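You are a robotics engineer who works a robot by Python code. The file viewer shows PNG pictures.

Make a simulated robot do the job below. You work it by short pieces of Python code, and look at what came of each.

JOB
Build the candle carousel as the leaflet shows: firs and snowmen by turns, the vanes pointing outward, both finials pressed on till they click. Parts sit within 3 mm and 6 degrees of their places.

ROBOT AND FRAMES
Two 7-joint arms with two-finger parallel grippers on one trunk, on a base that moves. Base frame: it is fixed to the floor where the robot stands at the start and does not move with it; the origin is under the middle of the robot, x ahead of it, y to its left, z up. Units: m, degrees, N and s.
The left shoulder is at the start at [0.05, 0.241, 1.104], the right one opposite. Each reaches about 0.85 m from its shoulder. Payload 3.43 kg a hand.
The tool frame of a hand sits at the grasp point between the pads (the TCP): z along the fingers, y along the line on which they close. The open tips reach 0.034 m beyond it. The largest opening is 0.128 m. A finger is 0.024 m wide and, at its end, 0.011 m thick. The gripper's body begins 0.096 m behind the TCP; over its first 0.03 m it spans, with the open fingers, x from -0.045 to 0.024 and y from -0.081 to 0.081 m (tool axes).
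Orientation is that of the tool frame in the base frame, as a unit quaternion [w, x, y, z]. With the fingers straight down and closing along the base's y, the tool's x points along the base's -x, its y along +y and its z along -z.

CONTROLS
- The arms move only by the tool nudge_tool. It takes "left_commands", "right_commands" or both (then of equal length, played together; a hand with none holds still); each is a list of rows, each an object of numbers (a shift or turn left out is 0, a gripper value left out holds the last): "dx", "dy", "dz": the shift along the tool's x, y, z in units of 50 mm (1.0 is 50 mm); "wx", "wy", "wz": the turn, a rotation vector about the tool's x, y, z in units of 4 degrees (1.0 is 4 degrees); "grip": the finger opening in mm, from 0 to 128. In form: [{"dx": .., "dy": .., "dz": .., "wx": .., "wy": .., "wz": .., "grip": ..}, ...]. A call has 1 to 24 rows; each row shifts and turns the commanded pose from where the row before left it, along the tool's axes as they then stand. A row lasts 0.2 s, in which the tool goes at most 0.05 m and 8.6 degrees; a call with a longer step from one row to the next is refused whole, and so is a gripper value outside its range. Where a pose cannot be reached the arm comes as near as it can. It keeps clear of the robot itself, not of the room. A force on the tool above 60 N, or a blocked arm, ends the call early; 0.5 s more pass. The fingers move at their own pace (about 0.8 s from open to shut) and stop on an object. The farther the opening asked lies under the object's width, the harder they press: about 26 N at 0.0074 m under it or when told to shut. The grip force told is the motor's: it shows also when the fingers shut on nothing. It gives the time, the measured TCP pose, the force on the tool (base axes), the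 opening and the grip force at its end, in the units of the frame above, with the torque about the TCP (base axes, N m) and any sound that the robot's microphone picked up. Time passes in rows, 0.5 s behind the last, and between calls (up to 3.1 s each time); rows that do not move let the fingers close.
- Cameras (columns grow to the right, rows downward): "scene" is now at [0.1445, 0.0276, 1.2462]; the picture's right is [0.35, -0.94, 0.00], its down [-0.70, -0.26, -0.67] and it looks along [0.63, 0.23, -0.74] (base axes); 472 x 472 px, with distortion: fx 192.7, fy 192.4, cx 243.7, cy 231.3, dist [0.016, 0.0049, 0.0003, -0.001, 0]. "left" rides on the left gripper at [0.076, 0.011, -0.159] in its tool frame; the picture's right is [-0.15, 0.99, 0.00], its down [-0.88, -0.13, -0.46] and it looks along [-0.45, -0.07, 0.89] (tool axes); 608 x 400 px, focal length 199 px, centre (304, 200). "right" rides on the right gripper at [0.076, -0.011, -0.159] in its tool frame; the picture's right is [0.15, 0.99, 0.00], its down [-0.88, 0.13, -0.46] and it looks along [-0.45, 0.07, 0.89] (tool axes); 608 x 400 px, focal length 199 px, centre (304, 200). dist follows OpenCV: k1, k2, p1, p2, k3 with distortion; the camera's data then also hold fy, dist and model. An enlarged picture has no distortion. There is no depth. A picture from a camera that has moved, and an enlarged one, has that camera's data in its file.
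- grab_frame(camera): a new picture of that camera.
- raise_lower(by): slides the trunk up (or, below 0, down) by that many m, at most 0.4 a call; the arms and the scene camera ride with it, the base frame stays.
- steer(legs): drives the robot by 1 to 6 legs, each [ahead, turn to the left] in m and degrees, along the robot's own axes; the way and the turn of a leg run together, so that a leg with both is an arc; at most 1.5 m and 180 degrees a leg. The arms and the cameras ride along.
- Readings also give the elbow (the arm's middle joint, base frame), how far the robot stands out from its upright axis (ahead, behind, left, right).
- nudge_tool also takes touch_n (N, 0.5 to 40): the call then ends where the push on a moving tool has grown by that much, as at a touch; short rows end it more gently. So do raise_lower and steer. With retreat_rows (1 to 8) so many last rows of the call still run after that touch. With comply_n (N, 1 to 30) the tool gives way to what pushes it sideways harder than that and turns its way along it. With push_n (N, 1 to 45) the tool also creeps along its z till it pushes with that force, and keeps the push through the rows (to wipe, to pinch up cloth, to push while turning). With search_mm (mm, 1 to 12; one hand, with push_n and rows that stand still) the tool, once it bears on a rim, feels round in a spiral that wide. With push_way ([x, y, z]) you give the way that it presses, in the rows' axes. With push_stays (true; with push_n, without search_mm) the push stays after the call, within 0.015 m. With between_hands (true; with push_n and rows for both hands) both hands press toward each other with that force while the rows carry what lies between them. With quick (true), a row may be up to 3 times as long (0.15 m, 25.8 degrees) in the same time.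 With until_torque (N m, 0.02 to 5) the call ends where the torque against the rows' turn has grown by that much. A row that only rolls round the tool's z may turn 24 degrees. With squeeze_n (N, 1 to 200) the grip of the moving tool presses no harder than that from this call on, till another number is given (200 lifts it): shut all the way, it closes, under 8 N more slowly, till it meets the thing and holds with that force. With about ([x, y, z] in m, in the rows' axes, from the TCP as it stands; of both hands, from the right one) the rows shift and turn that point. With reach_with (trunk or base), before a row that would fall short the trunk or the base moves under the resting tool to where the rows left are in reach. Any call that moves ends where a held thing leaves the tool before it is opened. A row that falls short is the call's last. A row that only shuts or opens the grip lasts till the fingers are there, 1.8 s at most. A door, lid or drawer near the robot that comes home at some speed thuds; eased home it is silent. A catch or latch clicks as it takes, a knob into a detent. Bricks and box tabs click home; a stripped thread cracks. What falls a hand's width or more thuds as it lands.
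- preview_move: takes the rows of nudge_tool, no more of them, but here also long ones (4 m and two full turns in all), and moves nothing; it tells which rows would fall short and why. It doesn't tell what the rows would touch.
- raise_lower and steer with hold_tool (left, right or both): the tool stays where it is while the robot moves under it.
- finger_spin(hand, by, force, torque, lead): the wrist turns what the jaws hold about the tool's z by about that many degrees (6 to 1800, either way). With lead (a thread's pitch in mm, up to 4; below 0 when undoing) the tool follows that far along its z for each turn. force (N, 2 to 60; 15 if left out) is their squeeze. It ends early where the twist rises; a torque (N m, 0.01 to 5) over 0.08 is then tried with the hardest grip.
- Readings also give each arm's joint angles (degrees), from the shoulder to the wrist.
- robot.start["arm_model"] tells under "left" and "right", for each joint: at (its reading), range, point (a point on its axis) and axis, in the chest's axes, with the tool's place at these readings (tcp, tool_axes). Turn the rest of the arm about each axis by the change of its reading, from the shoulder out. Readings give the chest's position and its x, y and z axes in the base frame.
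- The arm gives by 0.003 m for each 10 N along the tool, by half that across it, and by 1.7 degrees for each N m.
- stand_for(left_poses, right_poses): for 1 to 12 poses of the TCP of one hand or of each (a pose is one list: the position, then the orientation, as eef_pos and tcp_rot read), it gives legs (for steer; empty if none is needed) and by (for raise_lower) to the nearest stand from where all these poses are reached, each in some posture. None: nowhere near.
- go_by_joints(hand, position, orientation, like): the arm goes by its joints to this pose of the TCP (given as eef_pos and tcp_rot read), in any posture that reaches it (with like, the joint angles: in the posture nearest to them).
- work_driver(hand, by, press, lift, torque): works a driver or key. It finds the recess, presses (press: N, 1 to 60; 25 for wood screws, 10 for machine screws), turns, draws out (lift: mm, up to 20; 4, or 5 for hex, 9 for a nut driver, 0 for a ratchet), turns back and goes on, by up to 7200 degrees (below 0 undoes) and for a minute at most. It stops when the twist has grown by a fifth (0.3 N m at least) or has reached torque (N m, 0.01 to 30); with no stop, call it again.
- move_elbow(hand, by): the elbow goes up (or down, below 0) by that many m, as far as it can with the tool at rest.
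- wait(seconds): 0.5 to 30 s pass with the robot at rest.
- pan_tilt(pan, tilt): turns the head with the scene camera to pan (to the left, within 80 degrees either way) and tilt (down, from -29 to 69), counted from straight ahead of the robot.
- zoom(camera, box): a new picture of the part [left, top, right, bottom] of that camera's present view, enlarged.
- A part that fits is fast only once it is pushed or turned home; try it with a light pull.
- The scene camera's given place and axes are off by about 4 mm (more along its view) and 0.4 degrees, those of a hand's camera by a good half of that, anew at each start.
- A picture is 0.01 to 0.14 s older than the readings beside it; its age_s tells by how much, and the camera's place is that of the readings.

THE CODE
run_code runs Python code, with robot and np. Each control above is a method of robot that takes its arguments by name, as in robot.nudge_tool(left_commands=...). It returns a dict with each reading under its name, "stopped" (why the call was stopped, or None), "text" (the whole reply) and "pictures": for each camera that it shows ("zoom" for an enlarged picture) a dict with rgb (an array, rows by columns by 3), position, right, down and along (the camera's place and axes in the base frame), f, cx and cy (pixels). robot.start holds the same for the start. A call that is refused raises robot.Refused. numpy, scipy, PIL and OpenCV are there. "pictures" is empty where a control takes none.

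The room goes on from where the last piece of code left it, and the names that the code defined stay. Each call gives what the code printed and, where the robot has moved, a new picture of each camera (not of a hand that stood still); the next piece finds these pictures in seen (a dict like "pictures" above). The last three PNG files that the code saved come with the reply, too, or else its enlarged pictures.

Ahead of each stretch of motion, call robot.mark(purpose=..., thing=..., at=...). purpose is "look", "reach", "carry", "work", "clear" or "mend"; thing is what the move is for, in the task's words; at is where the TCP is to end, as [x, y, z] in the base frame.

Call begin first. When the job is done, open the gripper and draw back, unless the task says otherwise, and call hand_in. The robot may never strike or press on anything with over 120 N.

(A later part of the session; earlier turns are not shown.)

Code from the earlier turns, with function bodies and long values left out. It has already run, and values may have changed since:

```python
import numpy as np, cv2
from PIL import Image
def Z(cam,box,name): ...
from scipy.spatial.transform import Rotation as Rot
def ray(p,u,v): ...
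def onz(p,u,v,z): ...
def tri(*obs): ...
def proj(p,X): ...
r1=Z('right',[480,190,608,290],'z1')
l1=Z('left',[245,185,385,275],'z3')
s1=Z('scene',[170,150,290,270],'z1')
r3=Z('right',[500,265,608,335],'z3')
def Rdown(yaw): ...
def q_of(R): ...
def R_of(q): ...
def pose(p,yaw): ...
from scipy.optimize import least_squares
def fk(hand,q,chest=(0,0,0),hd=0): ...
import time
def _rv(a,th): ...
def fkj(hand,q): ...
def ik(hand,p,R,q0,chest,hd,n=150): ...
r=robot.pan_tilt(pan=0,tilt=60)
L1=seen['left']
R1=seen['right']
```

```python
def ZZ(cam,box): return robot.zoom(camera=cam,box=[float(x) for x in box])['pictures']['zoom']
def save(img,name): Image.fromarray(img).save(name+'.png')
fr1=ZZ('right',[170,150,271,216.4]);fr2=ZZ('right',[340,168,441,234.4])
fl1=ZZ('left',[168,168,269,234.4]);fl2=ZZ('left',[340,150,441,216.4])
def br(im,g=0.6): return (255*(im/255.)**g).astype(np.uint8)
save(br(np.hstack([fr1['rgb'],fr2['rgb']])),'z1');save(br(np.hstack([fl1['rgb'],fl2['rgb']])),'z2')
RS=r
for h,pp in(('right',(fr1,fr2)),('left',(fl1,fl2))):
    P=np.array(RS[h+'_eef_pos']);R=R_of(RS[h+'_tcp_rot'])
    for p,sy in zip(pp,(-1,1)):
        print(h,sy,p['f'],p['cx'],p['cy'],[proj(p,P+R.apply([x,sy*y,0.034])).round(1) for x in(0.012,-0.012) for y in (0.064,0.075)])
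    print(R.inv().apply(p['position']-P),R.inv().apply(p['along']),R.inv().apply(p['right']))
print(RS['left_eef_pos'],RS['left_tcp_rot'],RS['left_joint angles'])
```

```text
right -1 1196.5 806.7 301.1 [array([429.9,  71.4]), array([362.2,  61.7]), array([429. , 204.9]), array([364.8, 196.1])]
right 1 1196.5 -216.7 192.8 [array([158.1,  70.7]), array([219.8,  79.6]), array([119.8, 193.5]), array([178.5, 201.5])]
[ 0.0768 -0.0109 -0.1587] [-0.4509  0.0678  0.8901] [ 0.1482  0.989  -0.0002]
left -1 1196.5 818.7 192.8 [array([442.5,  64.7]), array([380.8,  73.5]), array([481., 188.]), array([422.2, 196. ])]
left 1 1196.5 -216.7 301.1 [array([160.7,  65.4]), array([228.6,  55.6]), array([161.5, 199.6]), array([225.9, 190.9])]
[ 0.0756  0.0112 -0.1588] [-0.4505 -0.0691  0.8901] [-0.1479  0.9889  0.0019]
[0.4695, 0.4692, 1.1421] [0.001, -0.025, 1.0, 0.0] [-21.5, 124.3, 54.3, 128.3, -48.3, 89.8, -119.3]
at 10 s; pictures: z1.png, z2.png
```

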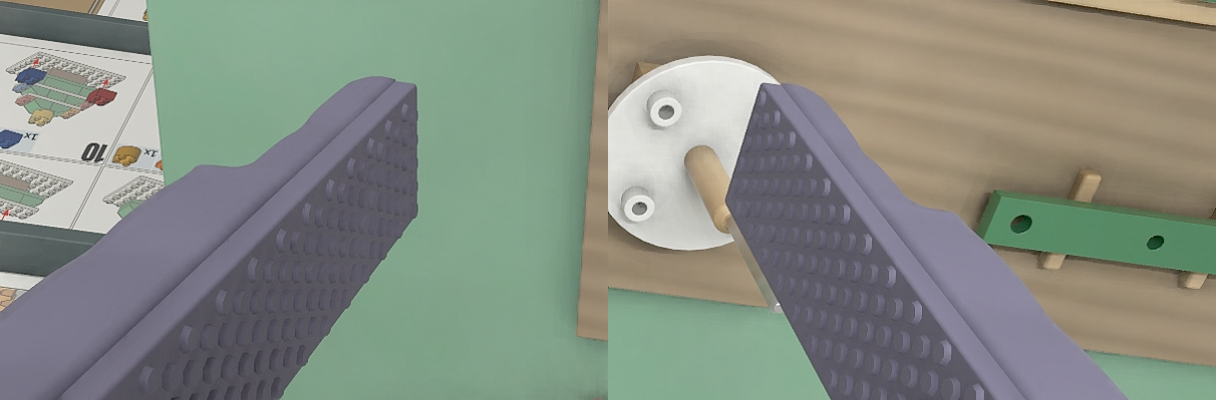

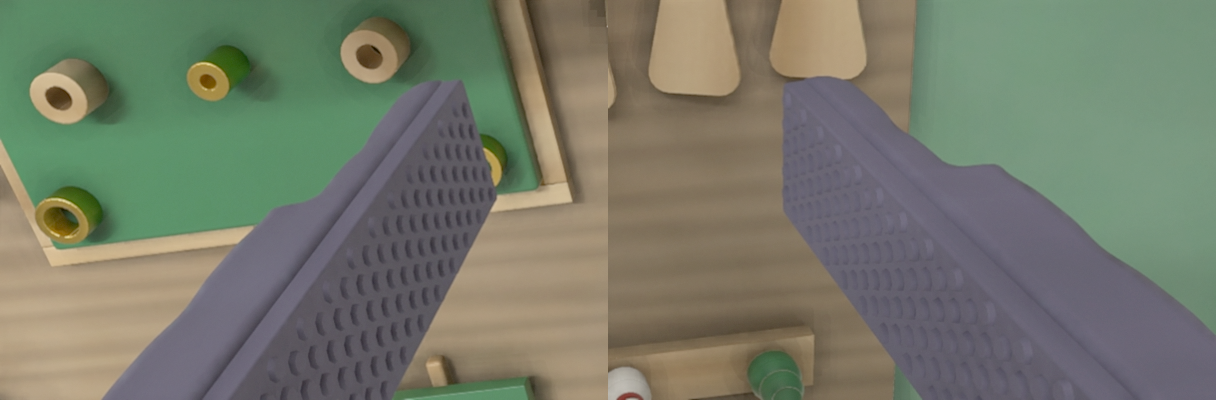

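```python
from PIL import ImageDraw
SZ={'scene':(472,472),'left':(608,400),'right':(608,400)}
def big(cam,box,k=6.0):
    W,H=SZ[cam];tw,th=W/k,H/k
    l,t,r_,b=box;l=max(l,0);t=max(t,0);r_=min(r_,W);b=min(b,H)
    nx=max(1,int(np.ceil((r_-l-tw)/(tw*0.9)))+1);ny=max(1,int(np.ceil((b-t-th)/(th*0.9)))+1)
    xs=np.linspace(l,r_-tw,nx) if nx>1 else [min(max((l+r_-tw)/2,0),W-tw)]
    ys=np.linspace(t,b-th,ny) if ny>1 else [min(max((t+b-th)/2,0),H-th)]
    T=[ZZ(cam,[x,y,x+tw,y+th]) for y in ys for x in xs]
    if len(T)==1: T[0]['cam']=cam;return T[0]
    f=max(p['f'] for p in T)
    x0=min(-p['cx']/p['f'] for p in T);x1=max((W-p['cx'])/p['f'] for p in T)
    y0=min(-p['cy']/p['f'] for p in T);y1=max((H-p['cy'])/p['f'] for p in T)
    w,h=int((x1-x0)*f),int((y1-y0)*f);cx,cy=-x0*f,-y0*f
    acc=np.zeros((h,w,3),np.float32);ws=np.zeros((h,w),np.float32)
    m=np.minimum.outer(np.minimum(np.arange(H),np.arange(H)[::-1]),np.minimum(np.arange(W),np.arange(W)[::-1])).astype(np.float32).clip(0,20)**2
    for p in T:
        s=f/p['f'];A=np.array([[s,0,cx-s*p['cx']],[0,s,cy-s*p['cy']]])
        mm=cv2.warpAffine(m,A,(w,h));acc+=cv2.warpAffine(p['rgb'].astype(np.float32),A,(w,h),flags=cv2.INTER_CUBIC,borderMode=cv2.BORDER_REPLICATE)*mm[...,None];ws+=mm
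    o={k_:T[0][k_] for k_ in('position','right','down','along')}
    o.update(f=f,cx=cx,cy=cy,cam=cam,rgb=(acc/np.maximum(ws,1e-6)[...,None]).clip(0,255).astype(np.uint8));return o
def projN(p,X):
    r=np.asarray(X,float)-p['position'];z=r@p['along']
    return np.stack([p['cx']+p['f']*(r@p['right'])/z,p['cy']+p['f']*(r@p['down'])/z],-1)
def samp(p,X):
    uv=projN(p,X).astype(np.float32);return cv2.remap(p['rgb'],uv[...,0],uv[...,1],cv2.INTER_LINEAR)
def top(p,c,hx,hy,res=0.0002,grid=0.01,g=0.8,marks=()):
    xs=c[0]+hx-np.arange(int(2*hx/res))*res;ys=c[1]+hy-np.arange(int(2*hy/res))*res
    X=np.stack(np.broadcast_arrays(xs[:,None],ys[None,:],np.array(c[2])),-1)
    im=Image.fromarray(br(samp(p,X),g));d=ImageDraw.Draw(im)
    if grid:
        for x in np.arange(np.ceil(xs[-1]/grid),xs[0]/grid)*grid:
            v=(xs[0]-x)/res;d.line([(0,v),(8,v)],fill='yellow');d.text((10,v-5),'%d'%round(x*1000),fill='yellow')
            for y in np.arange(np.ceil(ys[-1]/grid),ys[0]/grid)*grid:
                u=(ys[0]-y)/res;d.point([(u,v),(u+1,v),(u-1,v),(u,v+1),(u,v-1)],fill='cyan')
        for y in np.arange(np.ceil(ys[-1]/grid),ys[0]/grid)*grid:
            u=(ys[0]-y)/res;d.line([(u,0),(u,8)],fill='yellow');d.text((u-8,10),'%d'%round(y*1000),fill='yellow')
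    for m in marks:
        u=(ys[0]-m[1])/res;v=(xs[0]-m[0])/res
        if len(m)>2: rr=m[2]/res;d.ellipse([u-rr,v-rr,u+rr,v+rr],outline='magenta')
        d.line([(u-3,v),(u+3,v)],fill='magenta');d.line([(u,v-3),(u,v+3)],fill='magenta')
    return np.array(im)
t0=time.time()
BS1=big('scene',[60,145,440,300]);BR1=big('right',[270,50,608,260]);BL1=big('left',[20,110,400,275])
print(time.time()-t0,BS1['rgb'].shape,BR1['rgb'].shape,BL1['rgb'].shape)
save(BS1['rgb'],'z1');save(BR1['rgb'],'z2');save(BL1['rgb'],'z3')
```

```text
59.18112921714783 (935, 2267, 3) (1260, 2028, 3) (990, 2281, 3)
at 10 s; pictures: none, as the robot has not moved
```

```python
import os
print(os.getcwd(), os.listdir('.'))
save(top(BS1,(0.545,0.222,0.86),0.085,0.125,res=0.0003),'z1');save(top(BR1,(0.545,0.222,0.86),0.085,0.125,res=0.0003),'z2');save(top(BL1,(0.545,0.222,0.86),0.085,0.125,res=0.0003),'z3')
```

```text
/workdir/runs/start0 ['now.json', '.link', '.new', '.mark', '.shown', 'z3.png', 'z1.png', 'printed.txt', 'pics', 'z2.png']
at 10 s; pictures: z1.png, z2.png, z3.png
```

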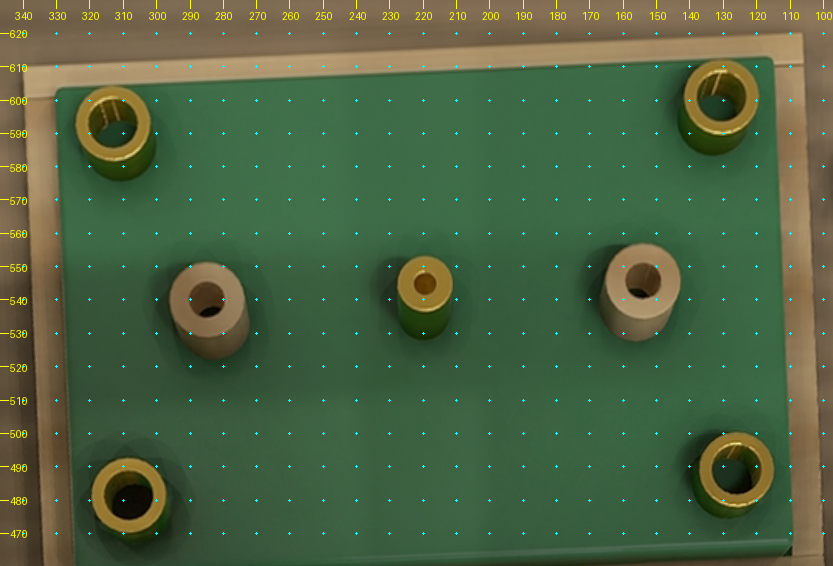

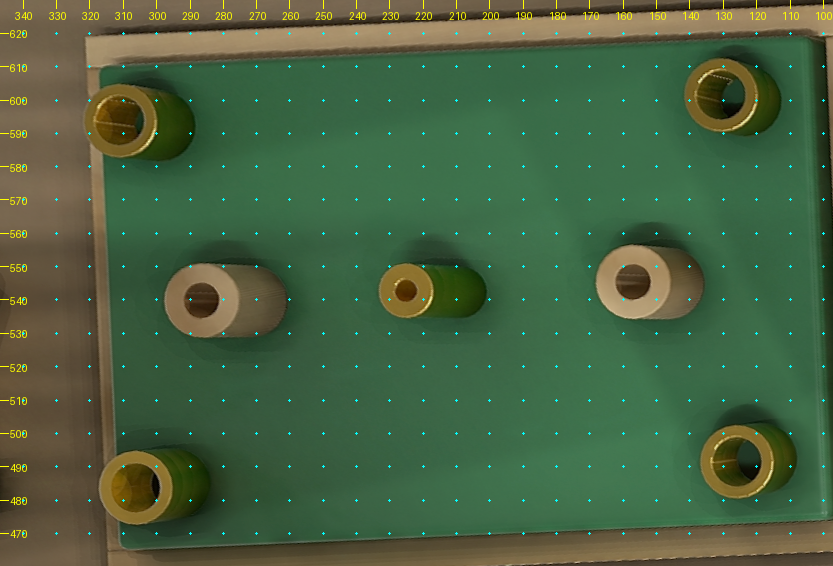

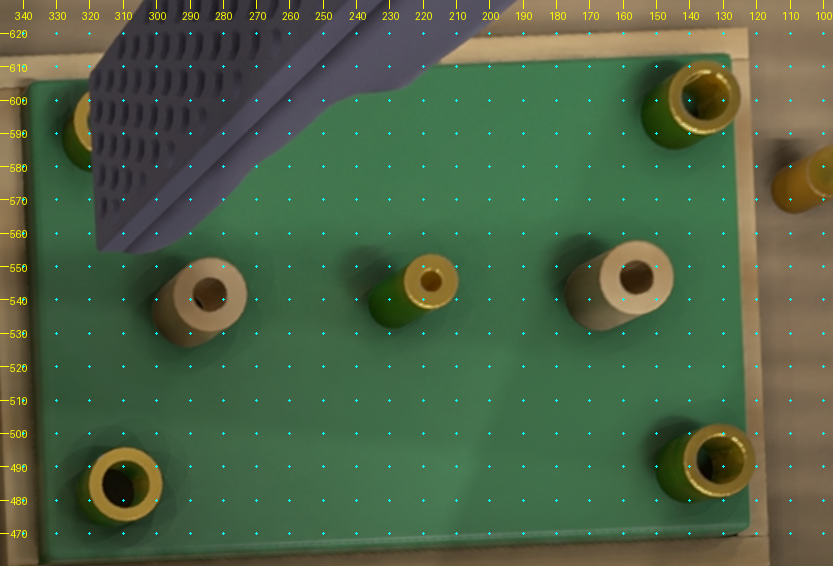

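```python
for p,n in((BS1,'z1'),(BR1,'z2'),(BL1,'z3')): save(top(p,(0.63,-0.05,0.87),0.16,0.16,res=0.00035,grid=0.02),n)
```

```text
at 10 s; pictures: z1.png, z2.png, z3.png
```

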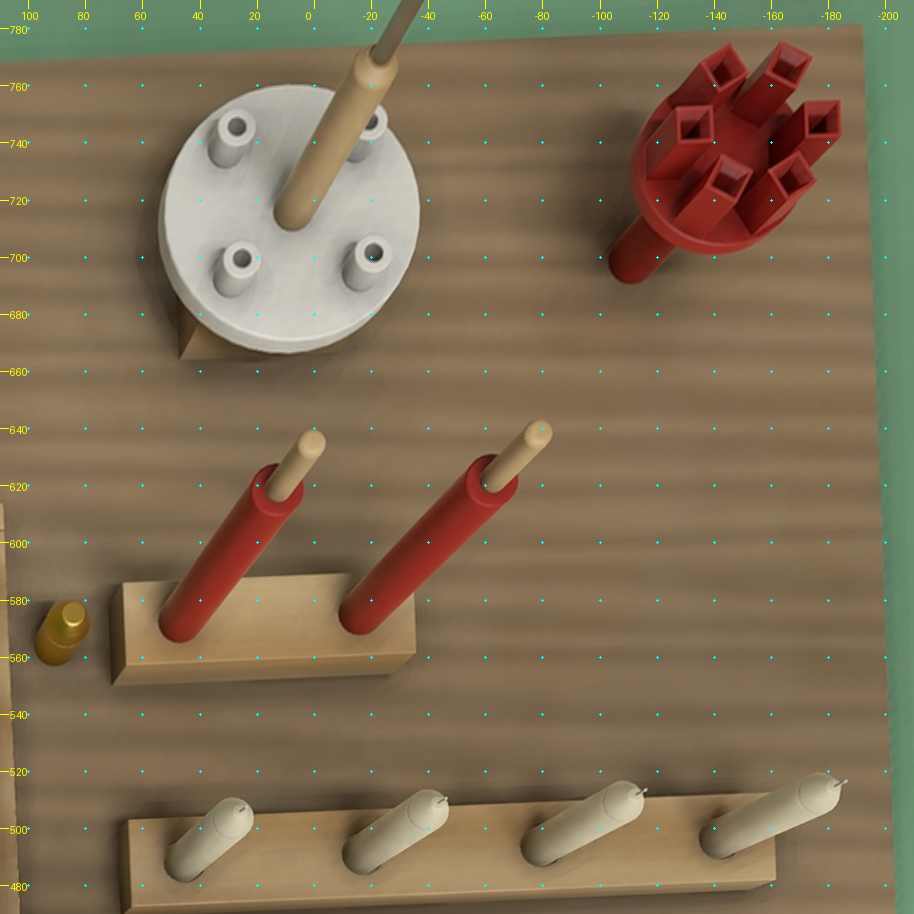

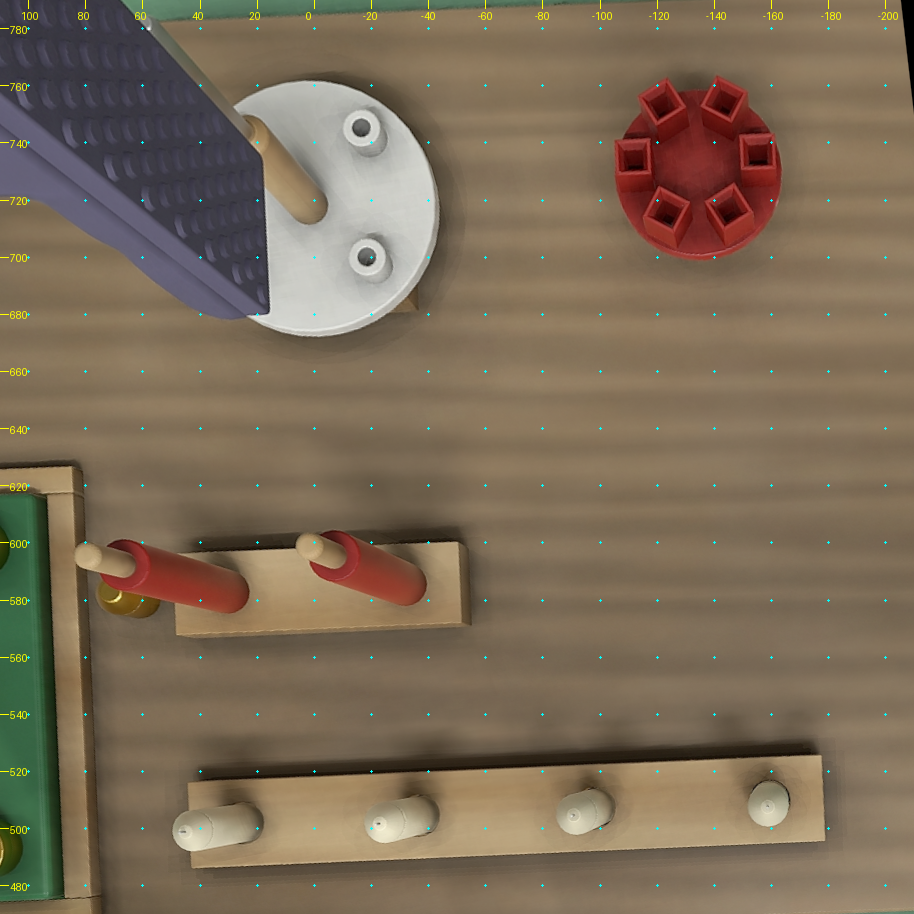

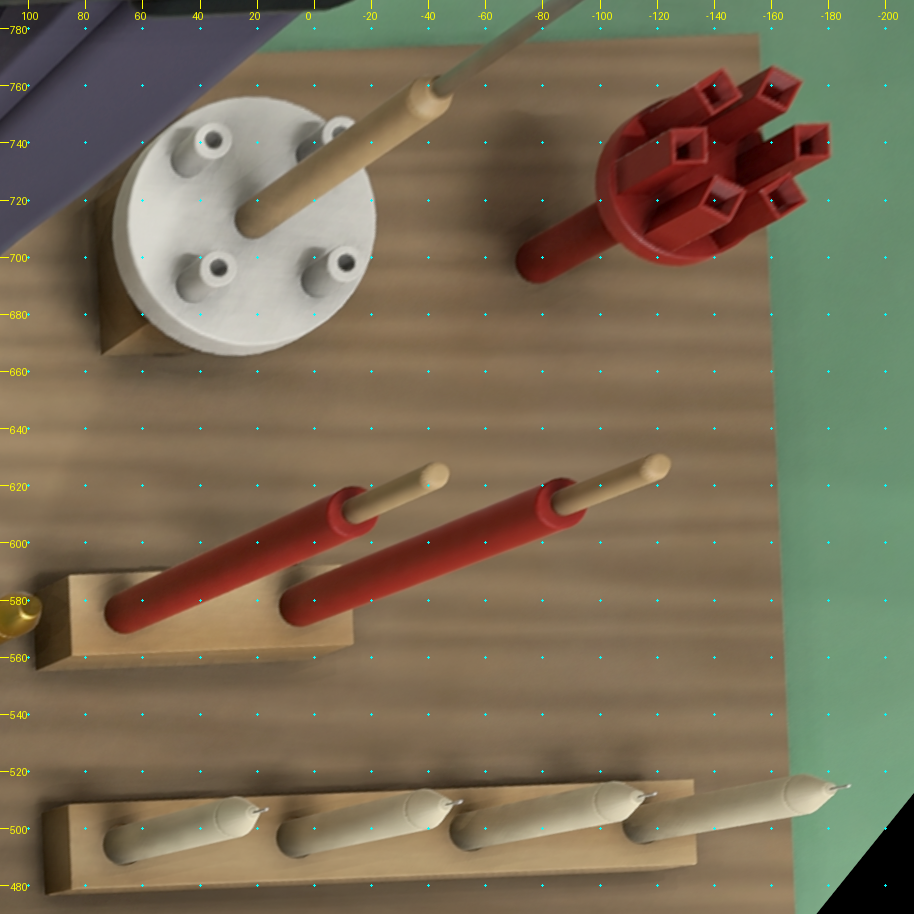

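```python
for p,n in((BS1,'z1'),(BR1,'z2'),(BL1,'z3')): save(top(p,(0.63,0.50,0.86),0.18,0.16,res=0.00035,grid=0.02),n)
```

```text
at 10 s; pictures: z1.png, z2.png, z3.png
```

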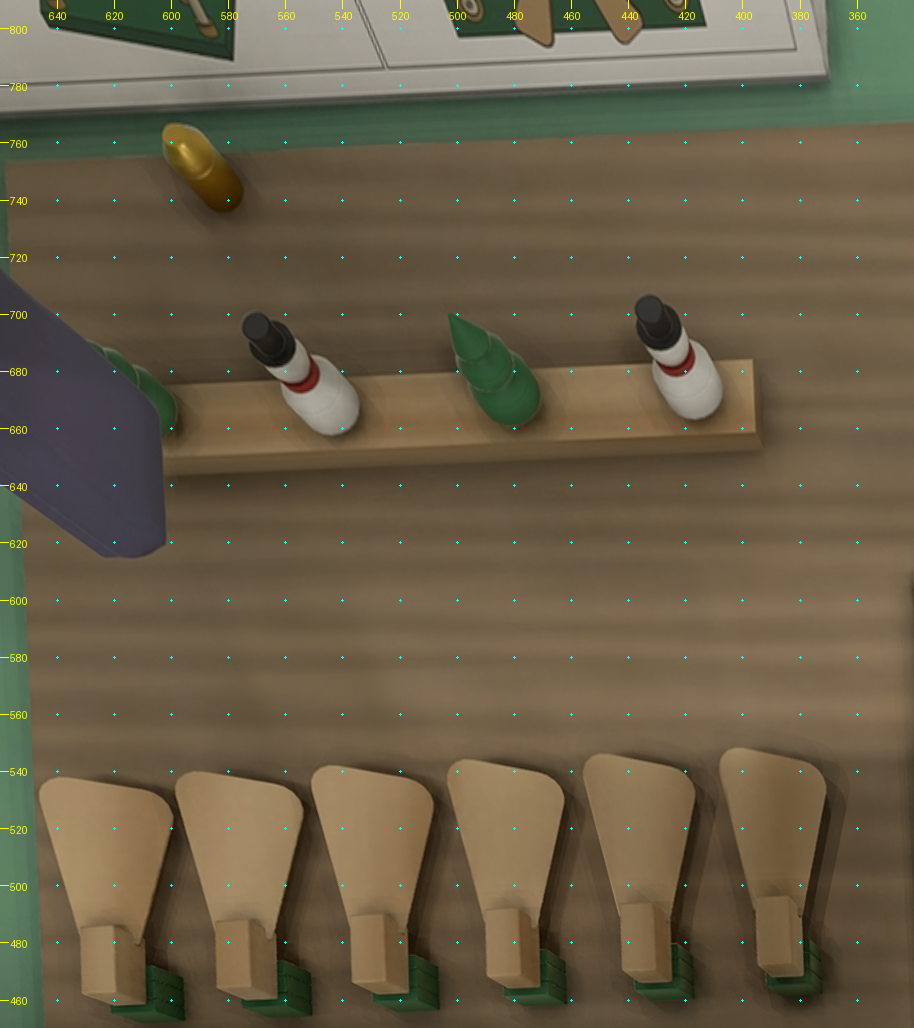

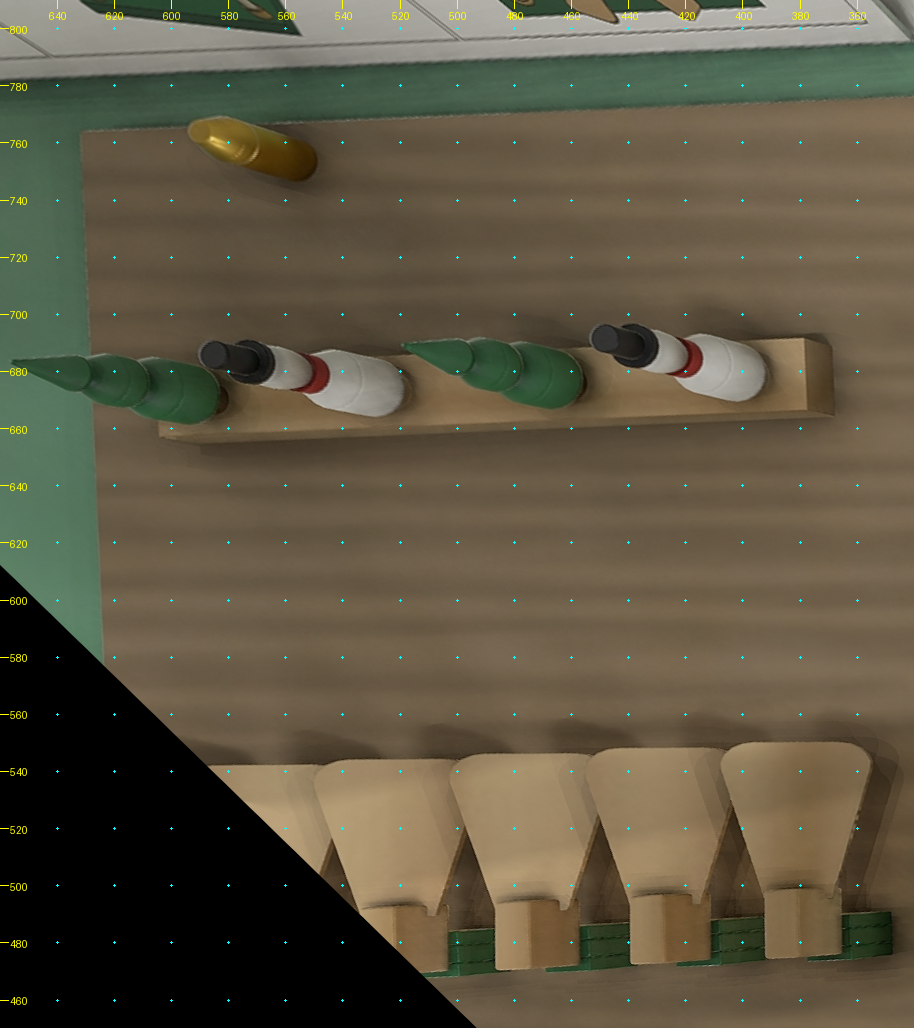

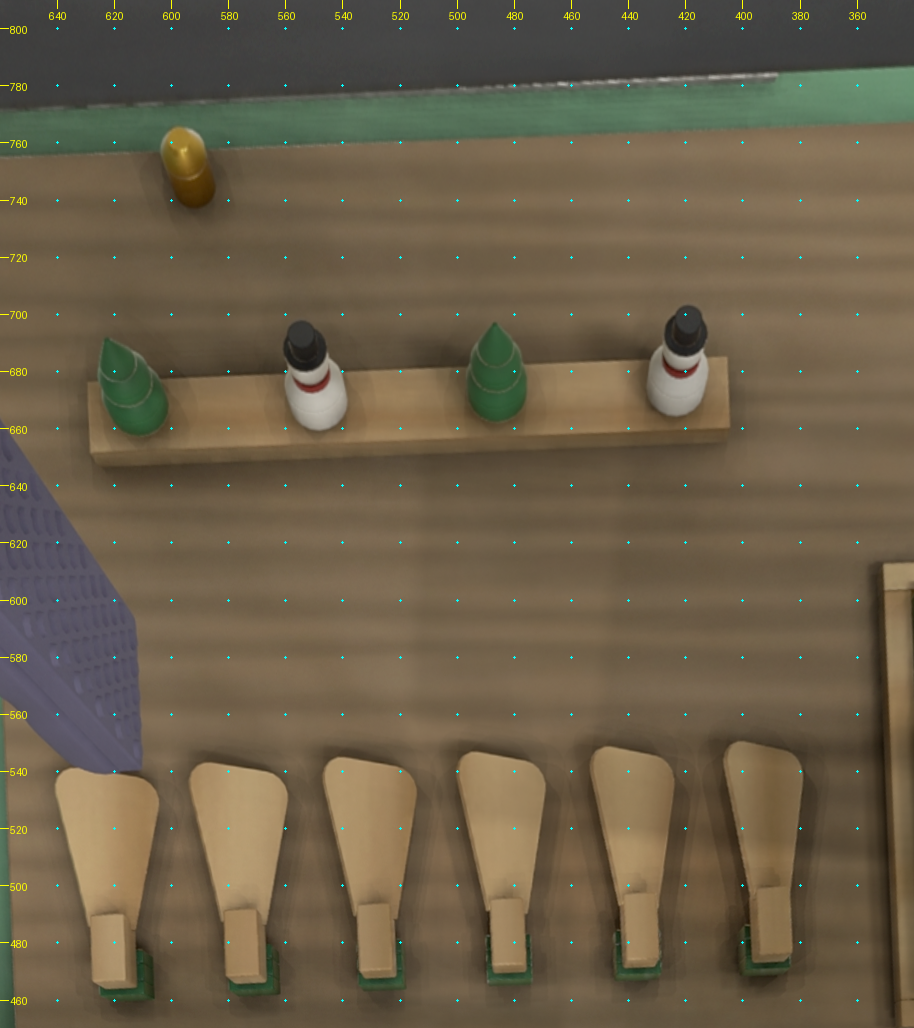

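```python
from scipy import ndimage as ndi
def circ(p,c,radii,tol=0.0012,it=3,n=72,arc=None):
    """fit concentric circles lying in the plane z=c[2]; returns centre, radii, rms(mm)"""
    c=np.array(c,float);radii=list(radii)
    th=np.arange(n)*2*np.pi/n if arc is None else np.radians(np.linspace(arc[0],arc[1],n))
    D=np.stack([np.cos(th),np.sin(th),0*th],-1)
    for k in range(it):
        tl=tol if k==0 else min(tol,0.0007)
        P=[];I=[];W=[]
        for j,r0 in enumerate(radii):
            rr=r0+np.arange(-tl-0.0006,tl+0.0006,0.00005)
            im=np.sqrt(samp(p,c+D[:,None,:]*rr[None,:,None]).astype(float)+4)
            g=np.linalg.norm(ndi.gaussian_filter1d(im,4,axis=1,order=1),axis=2)[:,12:-12];rr=rr[12:-12]
            i=g.argmax(1);ok=(i>0)&(i<len(rr)-1)
            P.append((c+D*rr[i][:,None])[ok,:2]);I+=[j]*ok.sum();w=g.max(1)[ok];W.append(np.minimum(w/np.median(w),1.3))
        P=np.vstack(P);I=np.array(I);W=np.concatenate(W)
        f=lambda x:(np.linalg.norm(P-x[:2]/1000,axis=1)*1000-x[2:][I])*W
        s=least_squares(f,np.r_[c[:2],radii]*1000,loss='cauchy',f_scale=0.12)
        c[:2]=s.x[:2]/1000;radii=list(s.x[2:]/1000)
    return c,np.array(radii),float(np.median(abs(s.fun)))
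OBS=[]  # (landmark, picture, uv, sigma px)
def addw(name,p,Xw,sig=1.0): OBS.append((name,p,projN(p,Xw),sig))
CUP=(0.0111,0.0073);SOC=(0.0111,0.0052);BEA=(0.008,0.0032);TTS=(0.006,0.0032)
init={'cBL':(CUP,0.86,[(593,313),(594,311),None]),'cBR':(CUP,0.86,[(601,130.5),(601.5,131),(601,135.5)]),
'cFL':(CUP,0.86,[(481.5,308.5),(484,306),(485,309.5)]),'cFR':(CUP,0.86,[(489,126),(491.5,126),(492,131)]),
'sL':(SOC,0.86,[(540,285),(540,286.5),(541.5,284)]),'sR':(SOC,0.86,[(546,154),(545.5,157),(547,156)]),'bear':(BEA,0.86,[(545,219.5),(543,225),(545.5,217.5)]),
'tBL':(TTS,0.87,[(745.5,27),None,(741,35.3)]),'tFL':(TTS,0.87,[(699.5,25.2),None,(696,33.3)]),'tFR':(TTS,0.87,[(701.7,-20.8),(700,-18.5),(698,-11.3)]),'tBR':(TTS,0.87,[None,(745.3,-16.4),None])}
tiles=[]
for nm,(rad,z,cs) in init.items():
    ob=[]
    for p,c in zip((BS1,BR1,BL1),cs):
        if c is None: continue
        cc,rr,e=circ(p,(c[0]/1000,c[1]/1000,z),rad);addw(nm,p,cc,0.6);ob.append((p,*projN(p,cc)))
        print(nm,p['cam'],cc*1000,rr*1000,round(e,2))
        tiles.append(top(p,cc,0.014,0.014,res=0.0002,grid=0,marks=[(cc[0],cc[1],x) for x in rr]))
    if len(ob)>1: print('   ',tri(*ob))
def sheet(tiles,nc):
    h=max(t.shape[0] for t in tiles);w=max(t.shape[1] for t in tiles);nr=-(-len(tiles)//nc)
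    o=np.zeros((nr*h,nc*w,3),np.uint8)
    for i,t in enumerate(tiles): o[i//nc*h:i//nc*h+t.shape[0],i%nc*w:i%nc*w+t.shape[1]]=t
    return o
save(sheet(tiles,7),'z1')
save(np.vstack([top(p,(0.735,0.228,0.849),0.03,0.095,res=0.0002) for p in(BS1,BR1,BL1)]),'z2')
```

```text
cBL scene [593.0947 313.2137 860.    ] [11.2338  7.2966] 0.05
cBL right [593.9104 311.0883 860.    ] [11.0393  7.1753] 0.11
    (array([0.5943, 0.3136, 0.8576]), [0.1, 0.1])
cBR scene [601.0441 130.6918 860.    ] [11.2662  7.3394] 0.05
cBR right [601.6184 130.8081 860.    ] [11.0415  7.2449] 0.05
cBR left [601.0716 135.5671 860.    ] [11.0633  6.9743] 0.11
    (array([0.6024, 0.1318, 0.8572]), [1.7, 0.8, 1.3])
cFL scene [481.5469 308.544  860.    ] [11.184   7.2975] 0.04
cFL right [483.7955 306.4807 860.    ] [11.0587  7.2854] 0.05
cFL left [484.8601 309.4157 860.    ] [11.0315  7.06  ] 0.05
    (array([0.4838, 0.3088, 0.8576]), [1.4, 0.2, 1.6])
cFR scene [489.2554 126.1694 860.    ] [11.2001  7.3733] 0.04
cFR right [491.5754 126.0522 860.    ] [11.0004  7.2905] 0.04
cFR left [492.0614 131.1303 860.    ] [10.9626  7.0922] 0.06
    (array([0.4916, 0.1271, 0.8566]), [2.1, 0.9, 1.8])
sL scene [540.2638 285.0799 860.    ] [11.2468  5.2885] 0.05
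sL right [540.046  286.6887 860.    ] [11.1504  5.2467] 0.05
sL left [541.7735 284.1277 860.    ] [11.0665  5.0699] 0.05
    (array([0.5403, 0.285 , 0.8617]), [0.7, 0.3, 0.9])
sR scene [545.8847 154.1884 860.    ] [11.2613  5.2865] 0.05
sR right [545.585  157.2313 860.    ] [11.1196  5.2561] 0.05
sR left [546.8904 156.1365 860.    ] [11.0678  5.0004] 0.06
    (array([0.5459, 0.1557, 0.861 ]), [1.5, 0.7, 1.3])
bear scene [544.9496 219.6013 860.    ] [8.3315 3.284 ] 0.05
bear right [542.9047 225.3207 860.    ] [8.1947 3.2074] 0.05
bear left [545.7497 217.79   860.    ] [8.1908 3.111 ] 0.05
    (array([0.5431, 0.2204, 0.8652]), [0.9, 0.5, 1.0])
tBL scene [745.733   27.2413 870.    ] [6.5987 3.2036] 0.09
tBL left [741.1351  35.4862 870.    ] [6.444  2.9517] 0.11
    (array([0.7515, 0.024 , 0.8605]), [2.2, 2.2])
tFL scene [699.5488  25.4304 870.    ] [6.5602 3.1893] 0.1
tFL left [696.4202  33.6369 870.    ] [6.4038 2.9689] 0.09
    (array([0.7059, 0.0215, 0.8596]), [1.7, 1.7])
tFR scene [701.6404 -20.6114 870.    ] [6.5913 3.2109] 0.11
tFR right [700.2426 -18.2941 870.    ] [6.4666 3.2178] 0.06
tFR left [698.1708 -11.0281 870.    ] [6.6304 2.9103] 0.1
    (array([ 0.7017, -0.0183,  0.8672]), [3.4, 1.1, 2.8])
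tBR right [745.4077 -16.3629 870.    ] [6.445  3.2015] 0.06
at 10 s; pictures: z1.png, z2.png
```

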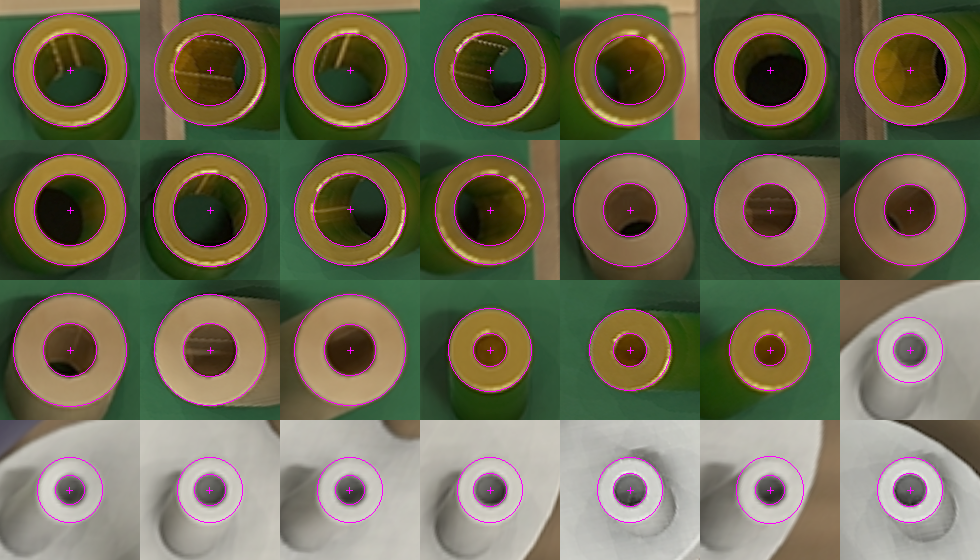

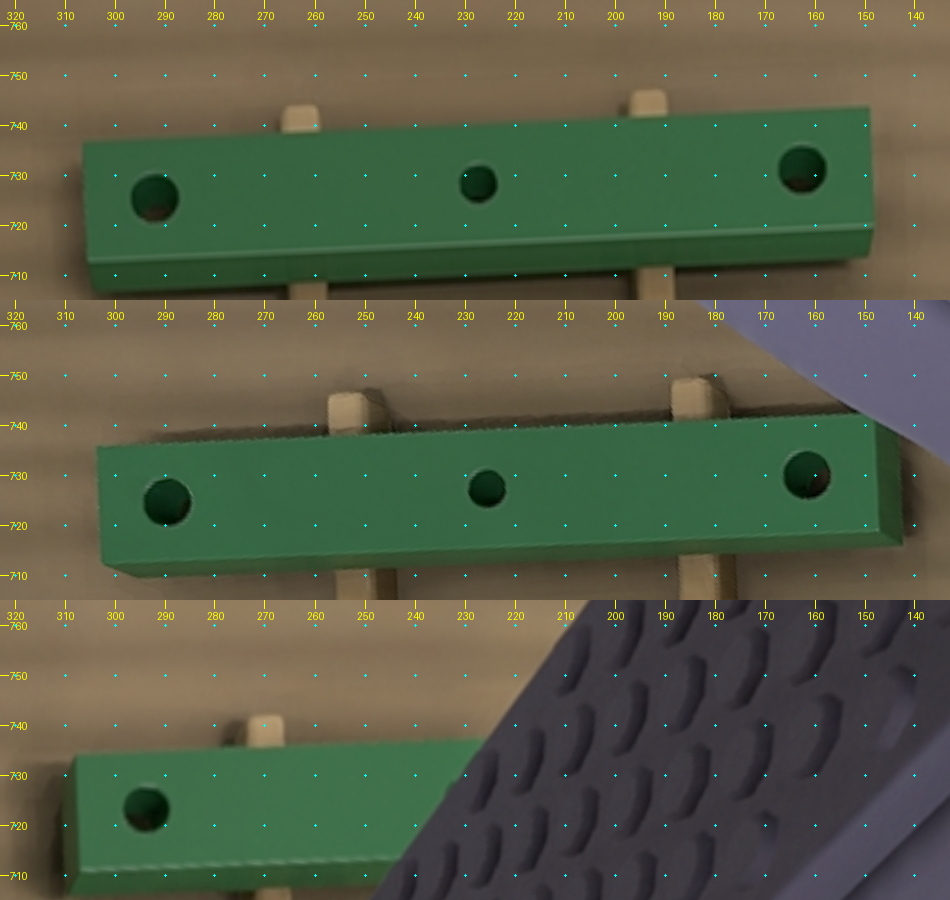

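```python
tiles=[]
init2={'bmL':((0.0047,),0.849,[(725.5,292),(724.7,289.6),(723.2,293.7)]),'bmC':((0.0037,),0.849,[(728.3,227.3),(727.3,225.7),None]),'bmR':((0.0047,),0.849,[(731.2,162.6),(730,161.7),None]),
'hat1':((0.0047,),0.86,[(810-296*.35-4.6,660-649*.35),(810-338*.35,660-604*.35),(810-319*.35,660-688*.35)]),
'hat2':((0.0047,),0.86,[(810-327*.35,660-256*.35),(810-355*.35,660-213*.35),(810-334*.35,660-301*.35)])}
for nm,(rad,z,cs) in init2.items():
    ob=[]
    for p,c in zip((BS1,BR1,BL1),cs):
        if c is None: continue
        cc,rr,e=circ(p,(c[0]/1000,c[1]/1000,z),rad,tol=0.0008);addw(nm,p,cc,0.6 if nm[0]=='b' else 1.2);ob.append((p,*projN(p,cc)))
        print(nm,p['cam'],cc*1000,rr*1000,round(e,2))
        tiles.append(top(p,cc,0.010,0.010,res=0.00014,grid=0,g=0.5,marks=[(cc[0],cc[1],x) for x in rr]))
    if len(ob)>1: print('   ',tri(*ob))
save(sheet(tiles,7),'z1')
save(np.hstack([top(p,(0.735,-0.137,0.885),0.036,0.036,res=0.00015,g=0.5) for p in(BS1,BR1,BL1)]),'z2')
```

```text
bmL scene [725.4395 292.1038 849.    ] [4.7176] 0.08
bmL right [724.6502 289.5931 849.    ] [4.6608] 0.09
bmL left [723.2063 293.7931 849.    ] [4.431] 0.09
    (array([0.7261, 0.2924, 0.8464]), [1.2, 0.4, 0.8])
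bmC scene [728.2628 227.3963 849.    ] [3.6795] 0.07
bmC right [727.2836 225.6521 849.    ] [3.6749] 0.05
    (array([0.7284, 0.2271, 0.8479]), [0.7, 0.7])
bmR scene [731.2016 162.6073 849.    ] [4.6999] 0.06
bmR right [730.066  161.6825 849.    ] [4.6803] 0.05
    (array([0.7308, 0.1624, 0.8486]), [0.6, 0.6])
hat1 scene [701.8723 432.8827 860.    ] [5.0164] 0.08
hat1 right [691.6106 448.1102 860.    ] [4.9756] 0.06
hat1 left [698.442  419.2309 860.    ] [4.8986] 0.07
    (array([0.6848, 0.4225, 0.8801]), [1.3, 0.8, 0.7])
hat2 scene [695.6155 570.3037 860.    ] [5.0663] 0.08
hat2 right [685.9236 585.443  860.    ] [4.5392] 0.09
hat2 left [693.2852 554.8496 860.    ] [4.7263] 0.14
    (array([0.6786, 0.5522, 0.8813]), [2.0, 1.0, 1.2])
at 10 s; pictures: z1.png, z2.png
```

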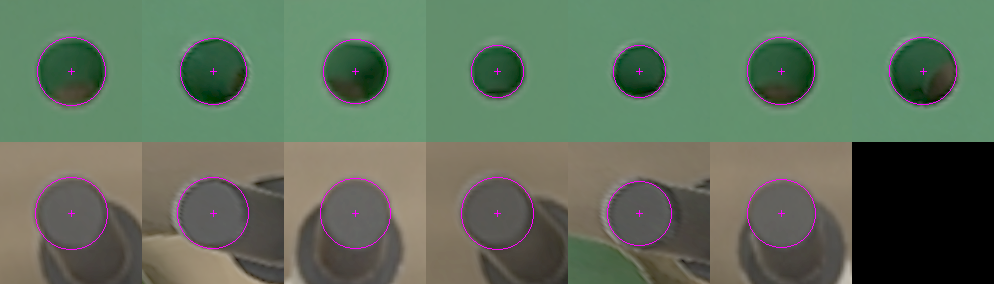

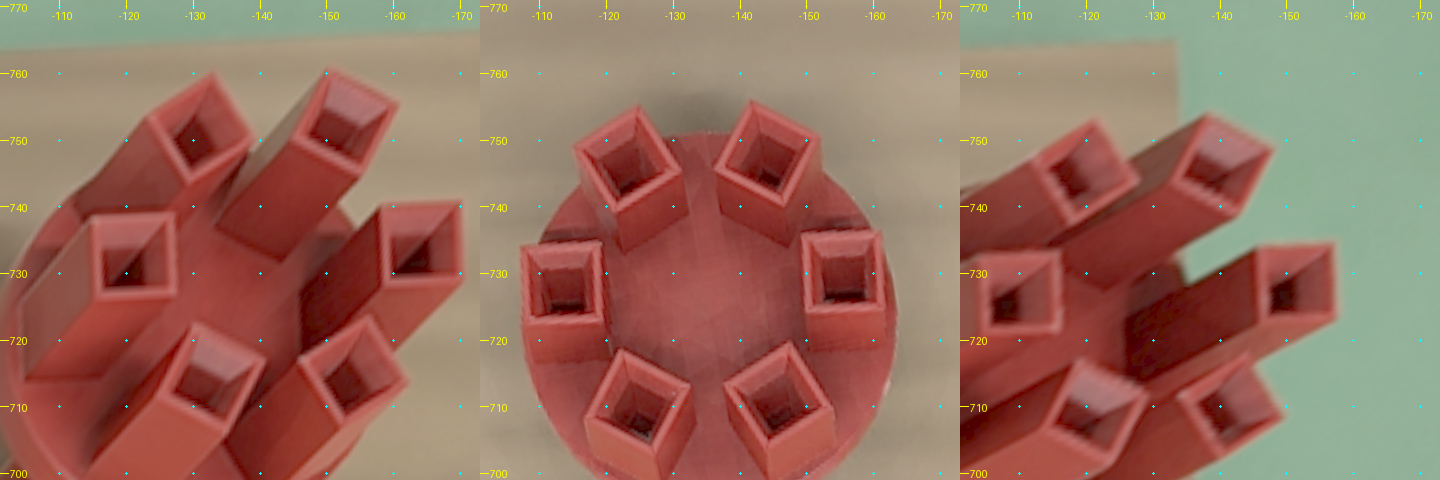

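```python
def addtop(name,p,c,hx,hy,res,u,v,sig=1.2): addw(name,p,np.array([c[0]+hx-v*res,c[1]+hy-u*res,c[2]]),sig)
for nm,uv in {'hubL':[(136,255),(82.5,282),(61,292)],'hubR':[(422.5,242.5),(362.5,270),(336.5,282.5)],'hubBL':[(199.5,128),(146.5,160.5),(125,171)],'hubBR':[(344.5,121),(287.5,153.5),(262,165)]}.items():
    for p,(u,v) in zip((BS1,BR1,BL1),uv): addtop(nm,p,(0.735,-0.137,0.885),0.036,0.036,0.00015,u,v,0.8)
for i,uv in enumerate(zip([(248,805),(447,799),(646,790),(846,781)],[(183,831),(378,823),(573,815),(768,805)],[(268,809),(462,801),(656,794),(850,786)])):
    for p,(u,v) in zip((BS1,BR1,BL1),uv): addtop('wick%d'%(i+1),p,(0.63,-0.05,0.87),0.16,0.16,0.00035,u,v,1.5)
for nm,uv in {'fir1':[(451,314),(402,346),(494,322)],'fir2':[None,(12,362),(106,337)]}.items():
    for p,q in zip((BS1,BR1,BL1),uv):
        if q: addtop(nm,p,(0.63,0.50,0.86),0.18,0.16,0.00035,*q,1.5)
# stand 0
for p,cam in((s1,'scene'),(r1,'right'),(l1,'left'),(r3,'right')): p['cam']=cam;p['stand']=0
for nm,rad,z,lst in [('cFR',CUP,.858,[(s1,328,304),(r1,289,127),(l1,113,259)]),('cFL',CUP,.858,[(r1,586,155),(l1,461,209)]),('cBR',CUP,.858,[(s1,367,207),(r1,180,276)]),('cBL',CUP,.858,[(s1,156,164),(r1,450,297)]),
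   ('bear',BEA,.866,[(s1,233,219),(r1,390,227)]),('sL',SOC,.862,[(s1,156,207),(r1,484,231)]),('sR',SOC,.862,[(s1,315,241),(r1,280,213)]),('bmL',(0.0047,),.848,[(s1,241,98),(r3,132,168)])]:
    for p,u,v in lst:
        cc,rr,e=circ(p,onz(p,u,v,z),rad);addw(nm,p,cc,0.7);print(nm,p['cam'],(projN(p,cc)-(u,v)).round(1),rr*1000,round(e,2))
# nominal mounts
MT={'right':np.array([0.076,-0.011,-0.159]),'left':np.array([0.076,0.011,-0.159])}
def camR(p):
    U,_,Vt=np.linalg.svd(np.array([p['right'],p['down'],p['along']]).T);return U@Vt
acc={'left':[],'right':[]}
for RR,pp in((robot.start,robot.start['pictures']),(RS,{'left':L1,'right':R1})):
    for h in acc: acc[h].append(R_of(RR[h+'_tcp_rot']).inv()*Rot.from_matrix(camR(pp[h])))
for h in acc: print(h,[a.as_matrix().T.round(4).tolist() for a in acc[h]])
print(open('now.json').read()[:1500]);print(os.listdir('pics')[:10])
```

```text
cFR scene [-0.4  0.9] [11.4273  7.2506] 0.12
cFR right [0.4 0.2] [11.1835  7.1235] 0.11
cFR left [-0.2  0.9] [11.2788  6.9865] 0.09
cFL right [ 2.5 -0.3] [10.9862  7.0657] 0.18
cFL left [-0.6 -0.3] [11.2528  7.0291] 0.09
cBR scene [-0.2 -1.1] [11.4187  7.2028] 0.17
cBR right [ 0.4 -0.1] [11.181   7.1129] 0.18
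cBL scene [-0.3 -0.1] [10.7739  7.6282] 0.14
cBL right [-0.5  0.2] [10.8446  7.8132] 0.12
bear scene [-0.4  0.2] [8.4306 2.9826] 0.14
bear right [0.8 0.3] [8.147  3.1823] 0.1
sL scene [-0.9 -0.6] [11.3999  5.1076] 0.13
sL right [0.5 0.6] [11.1998  5.2023] 0.11
sR scene [-0.5 -0.1] [11.3789  5.1842] 0.1
sR right [0.5 0.6] [11.1928  5.2154] 0.1
bmL scene [-0.6 -0.1] [4.5977] 0.17
bmL right [0.  0.8] [4.7165] 0.11
left [[[-0.1469, 0.9892, 0.0009], [-0.8799, -0.1303, -0.4569], [-0.4518, -0.0679, 0.8895]], [[-0.1479, 0.989, 0.002], [-0.8804, -0.1308, -0.4558], [-0.4505, -0.0691, 0.8901]]]
right [[[0.1453, 0.9894, 0.0024], [-0.8805, 0.1304, -0.4557], [-0.4512, 0.0641, 0.8901]], [[0.1481, 0.989, -0.0002], [-0.8802, 0.1317, -0.4559], [-0.4509, 0.0677, 0.89]]]
{"scene": "pics/025_scene", "right": "pics/025_right", "left": "pics/025_left"}
['011_zoom.png', '001_scene.png', '021_right.json', '050_zoom.json', '075_zoom.png', '001_right.png', '066_zoom.json', '025_left.png', '007_zoom.json', '080_zoom.png']
at 10 s; pictures: none, as the robot has not moved
```

```python
def mk(sg):
    al=np.array([-0.4511,sg*0.067,0.8899]);al/=np.linalg.norm(al);ri=np.array([al[1],-al[0],0]);ri/=np.linalg.norm(ri)
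    return np.array([ri,np.cross(al,ri),al]).T
RM={'right':mk(1),'left':mk(-1)}
MT={'right':np.array([0.076,-0.0112,-0.159]),'left':np.array([0.076,0.0112,-0.159])}
def raw(p): return p.get('raw',p)
def toolpose(p):
    q=raw(p);Rt=camR(q)@RM[p['cam']].T;return q['position']-Rt@MT[p['cam']],Rot.from_matrix(Rt)
for p,c in((fr1,'right'),(fr2,'right'),(fl1,'left'),(fl2,'left')):p['cam']=c
FING=[(fr1,1,-1,416,85),(fr1,-1,-1,417,215),(fr2,1,1,153,84),(fr2,-1,1,118,203),(fl1,1,-1,461,81),(fl1,-1,-1,496,198),(fl2,1,1,176,82),(fl2,-1,1,176,211)]
CAMS=['scene','right','left']
CAL={c:np.zeros(6) for c in CAMS}
def bundle(OBS,psig=(0.25,0.04),verbose=True):
    names=sorted({o[0] for o in OBS});names=[n for n in names if sum(o[0]==n for o in OBS)>1]
    ob=[o for o in OBS if o[0] in names]
    key=lambda p:(p['cam'],tuple(np.round(raw(p)['position'],4)))
    views=sorted({key(o[1]) for o in ob})
    X0=np.array([tri(*[(raw(o[1]),*o[2]) for o in ob if o[0]==n])[0] for n in names])*1000
    nv=len(views);Rs=[camR(raw(o[1])) for o in ob]
    vi=[views.index(key(o[1])) for o in ob];li=[names.index(o[0]) for o in ob];ci=[CAMS.index(o[1]['cam']) for o in ob]
    Rs=np.array(Rs);Ps=np.array([raw(o[1])['position'] for o in ob])*1000;st0=np.array([o[1].get('stand',1)==0 for o in ob])
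    F=np.array([o[1]['f'] for o in ob]);C=np.array([(o[1]['cx'],o[1]['cy']) for o in ob]);UV=np.array([o[2] for o in ob]);SG=np.array([o[3] for o in ob])
    def f(x):
        M=x[:18].reshape(3,6);od=x[18:22];fg=x[22:25];V=x[25:25+6*nv].reshape(nv,6);X=x[25+6*nv:].reshape(-1,3)
        Xo=X[li].copy()
        Xo[st0]=Rot.from_euler('z',od[3],degrees=True).apply(Xo[st0])+od[:3]
        d=M[ci]+V[vi]
        pc=np.einsum('nji,nj->ni',Rs,Xo-Ps)-d[:,:3]
        pc=Rot.from_rotvec(np.radians(d[:,3:])).inv().apply(pc)
        res=((C+F[:,None]*pc[:,:2]/pc[:,2:]-UV)/SG[:,None]).ravel()
        fr=[]
        for p,sx,sy,u,v in FING:
            m=M[CAMS.index(p['cam'])]
            q=RM[p['cam']].T@(np.array([sx*fg[0],sy*fg[1],fg[2]])-MT[p['cam']]*1000)-m[:3]
            q=Rot.from_rotvec(np.radians(m[3:])).inv().apply(q)
            fr+=[(p['cx']+p['f']*q[0]/q[2]-u)/1.5,(p['cy']+p['f']*q[1]/q[2]-v)/1.5]
        pr=np.r_[M[0,:3]/[3,3,5],M[0,3:]/0.3,M[1:,:3].ravel()/2,M[1:,3:].ravel()/0.2,od/[3,3,0.7,0.3],(fg-[11.5,64.5,33.5])/[1,1,1],(V/np.repeat(psig,3)).ravel()]
        return np.r_[res,fr,pr]
    s=least_squares(f,np.r_[np.zeros(22),11.5,64.5,33.5,np.zeros(6*nv),X0.ravel()],loss='soft_l1',f_scale=1.5)
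    x=s.x;sd=np.sqrt(np.diag(np.linalg.inv(s.jac.T@s.jac)))
    for i,c in enumerate(CAMS): CAL[c]=x[6*i:6*i+6].copy()
    LM={n:x[25+6*nv:].reshape(-1,3)[i]/1000 for i,n in enumerate(names)}
    if verbose:
        for i,c in enumerate(CAMS): print(c,CAL[c].round(2),'+-',sd[6*i:6*i+6].round(2))
        print('odo',x[18:22].round(2),'finger',x[22:25].round(2),'rms',np.sqrt(np.mean(s.fun[:2*len(ob)]**2)).round(2),'finger res',s.fun[2*len(ob):2*len(ob)+2*len(FING)].round(1))
        for v,d in zip(views,x[25:25+6*nv].reshape(nv,6)): print(v[0],np.array(v[1]),d.round(2))
        for i,n in enumerate(names): print(n,(LM[n]*1000).round(1),sd[25+6*nv+3*i:28+6*nv+3*i].round(1))
    return LM
def fix(p):
    if 'raw' not in p: p['raw']={k:p[k] for k in('position','right','down','along','f','cx','cy')}
    q=p['raw'];R=camR(q);m=CAL[p['cam']];R2=R@Rot.from_rotvec(np.radians(m[3:])).as_matrix()
    p['position']=q['position']+R@m[:3]/1000;p['right'],p['down'],p['along']=R2.T;return p
LM=bundle(OBS)
```

```text
scene [ 3.65 -1.29  8.99 -0.23 -0.23  0.18] +- [0.77 1.05 1.48 0.13 0.09 0.08]
right [ 2.17 -2.23  1.05  0.09 -0.08  0.1 ] +- [0.37 0.63 1.34 0.14 0.09 0.06]
left [-2.82 -1.85 -1.42 -0.04 -0.09 -0.03] +- [0.41 0.61 1.35 0.12 0.09 0.06]
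odo [ 0.96  0.01  0.1  -0.02] finger [11.58 64.16 33.22] rms 0.32 finger res [ 0.4  0.4 -0.1  0.   0.4 -0.4 -0.7 -0.3 -0.6 -0.4  0.1  0.1  0.2  0.5
  0.1 -0.2]
left [0.2153 0.2459 1.2122] [-0.07 -0.06  0.04  0.01 -0.01  0.  ]
left [0.3931 0.4766 1.3007] [ 0.05  0.02 -0.01 -0.01  0.01 -0.01]
right [ 0.3225 -0.4045  1.2338] [ 0.03 -0.    0.01  0.01  0.01  0.  ]
right [ 0.5319 -0.1661  1.3226] [-0.02  0.04 -0.03 -0.02 -0.02  0.01]
scene [0.1445 0.0276 1.2462] [-0.01 -0.07 -0.01  0.02 -0.    0.  ]
scene [0.328  0.2289 1.3214] [ 0.03  0.07  0.03 -0.02 -0.   -0.  ]
bear [541.2 218.5 867.5] [0.8 0.5 1.4]
bmC [725.5 225.9 847.3] [0.9 0.6 1.6]
bmL [722.9 289.6 847.6] [0.9 0.5 1.6]
bmR [728.2 162.2 847.2] [0.9 0.6 1.6]
cBL [592.6 310.5 858.9] [0.8 0.6 1.5]
cBR [599.7 131.  859.4] [0.8 0.5 1.4]
cFL [482.8 305.9 859.7] [0.8 0.5 1.5]
cFR [490.1 126.6 859.4] [0.8 0.5 1.4]
fir1 [679.8 483.2 882.4] [1.  0.8 1.8]
fir2 [674.8 612.4 882.3] [1.1 1.1 2. ]
hat1 [682.7 418.7 880.4] [0.9 0.6 1.7]
hat2 [677.3 548.  880.8] [1.  0.8 1.9]
hubBL [ 742.8 -122.3  886.9] [1.  0.6 1.7]
hubBR [ 743.9 -143.3  886.7] [1.  0.6 1.8]
hubL [ 724.7 -112.9  886.9] [0.9 0.6 1.7]
hubR [ 726.3 -154.5  886.7] [1.  0.6 1.8]
sL [538.6 282.2 863.7] [0.8 0.5 1.5]
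sR [543.8 154.7 863.4] [0.8 0.5 1.4]
tBL [741.1  29.6 868.7] [1.1 0.8 1.8]
tFL [696.1  27.7 868.6] [1.  0.7 1.7]
tFR [698.  -17.5 868.5] [0.9 0.5 1.6]
wick1 [499.1  36.  892.6] [0.8 0.6 1.5]
wick2 [501.5 -28.6 892.5] [0.8 0.6 1.5]
wick3 [504.  -93.2 892.7] [0.8 0.6 1.6]
wick4 [ 506.8 -157.8  892.8] [0.9 0.6 1.7]
at 10 s; pictures: none, as the robot has not moved
```

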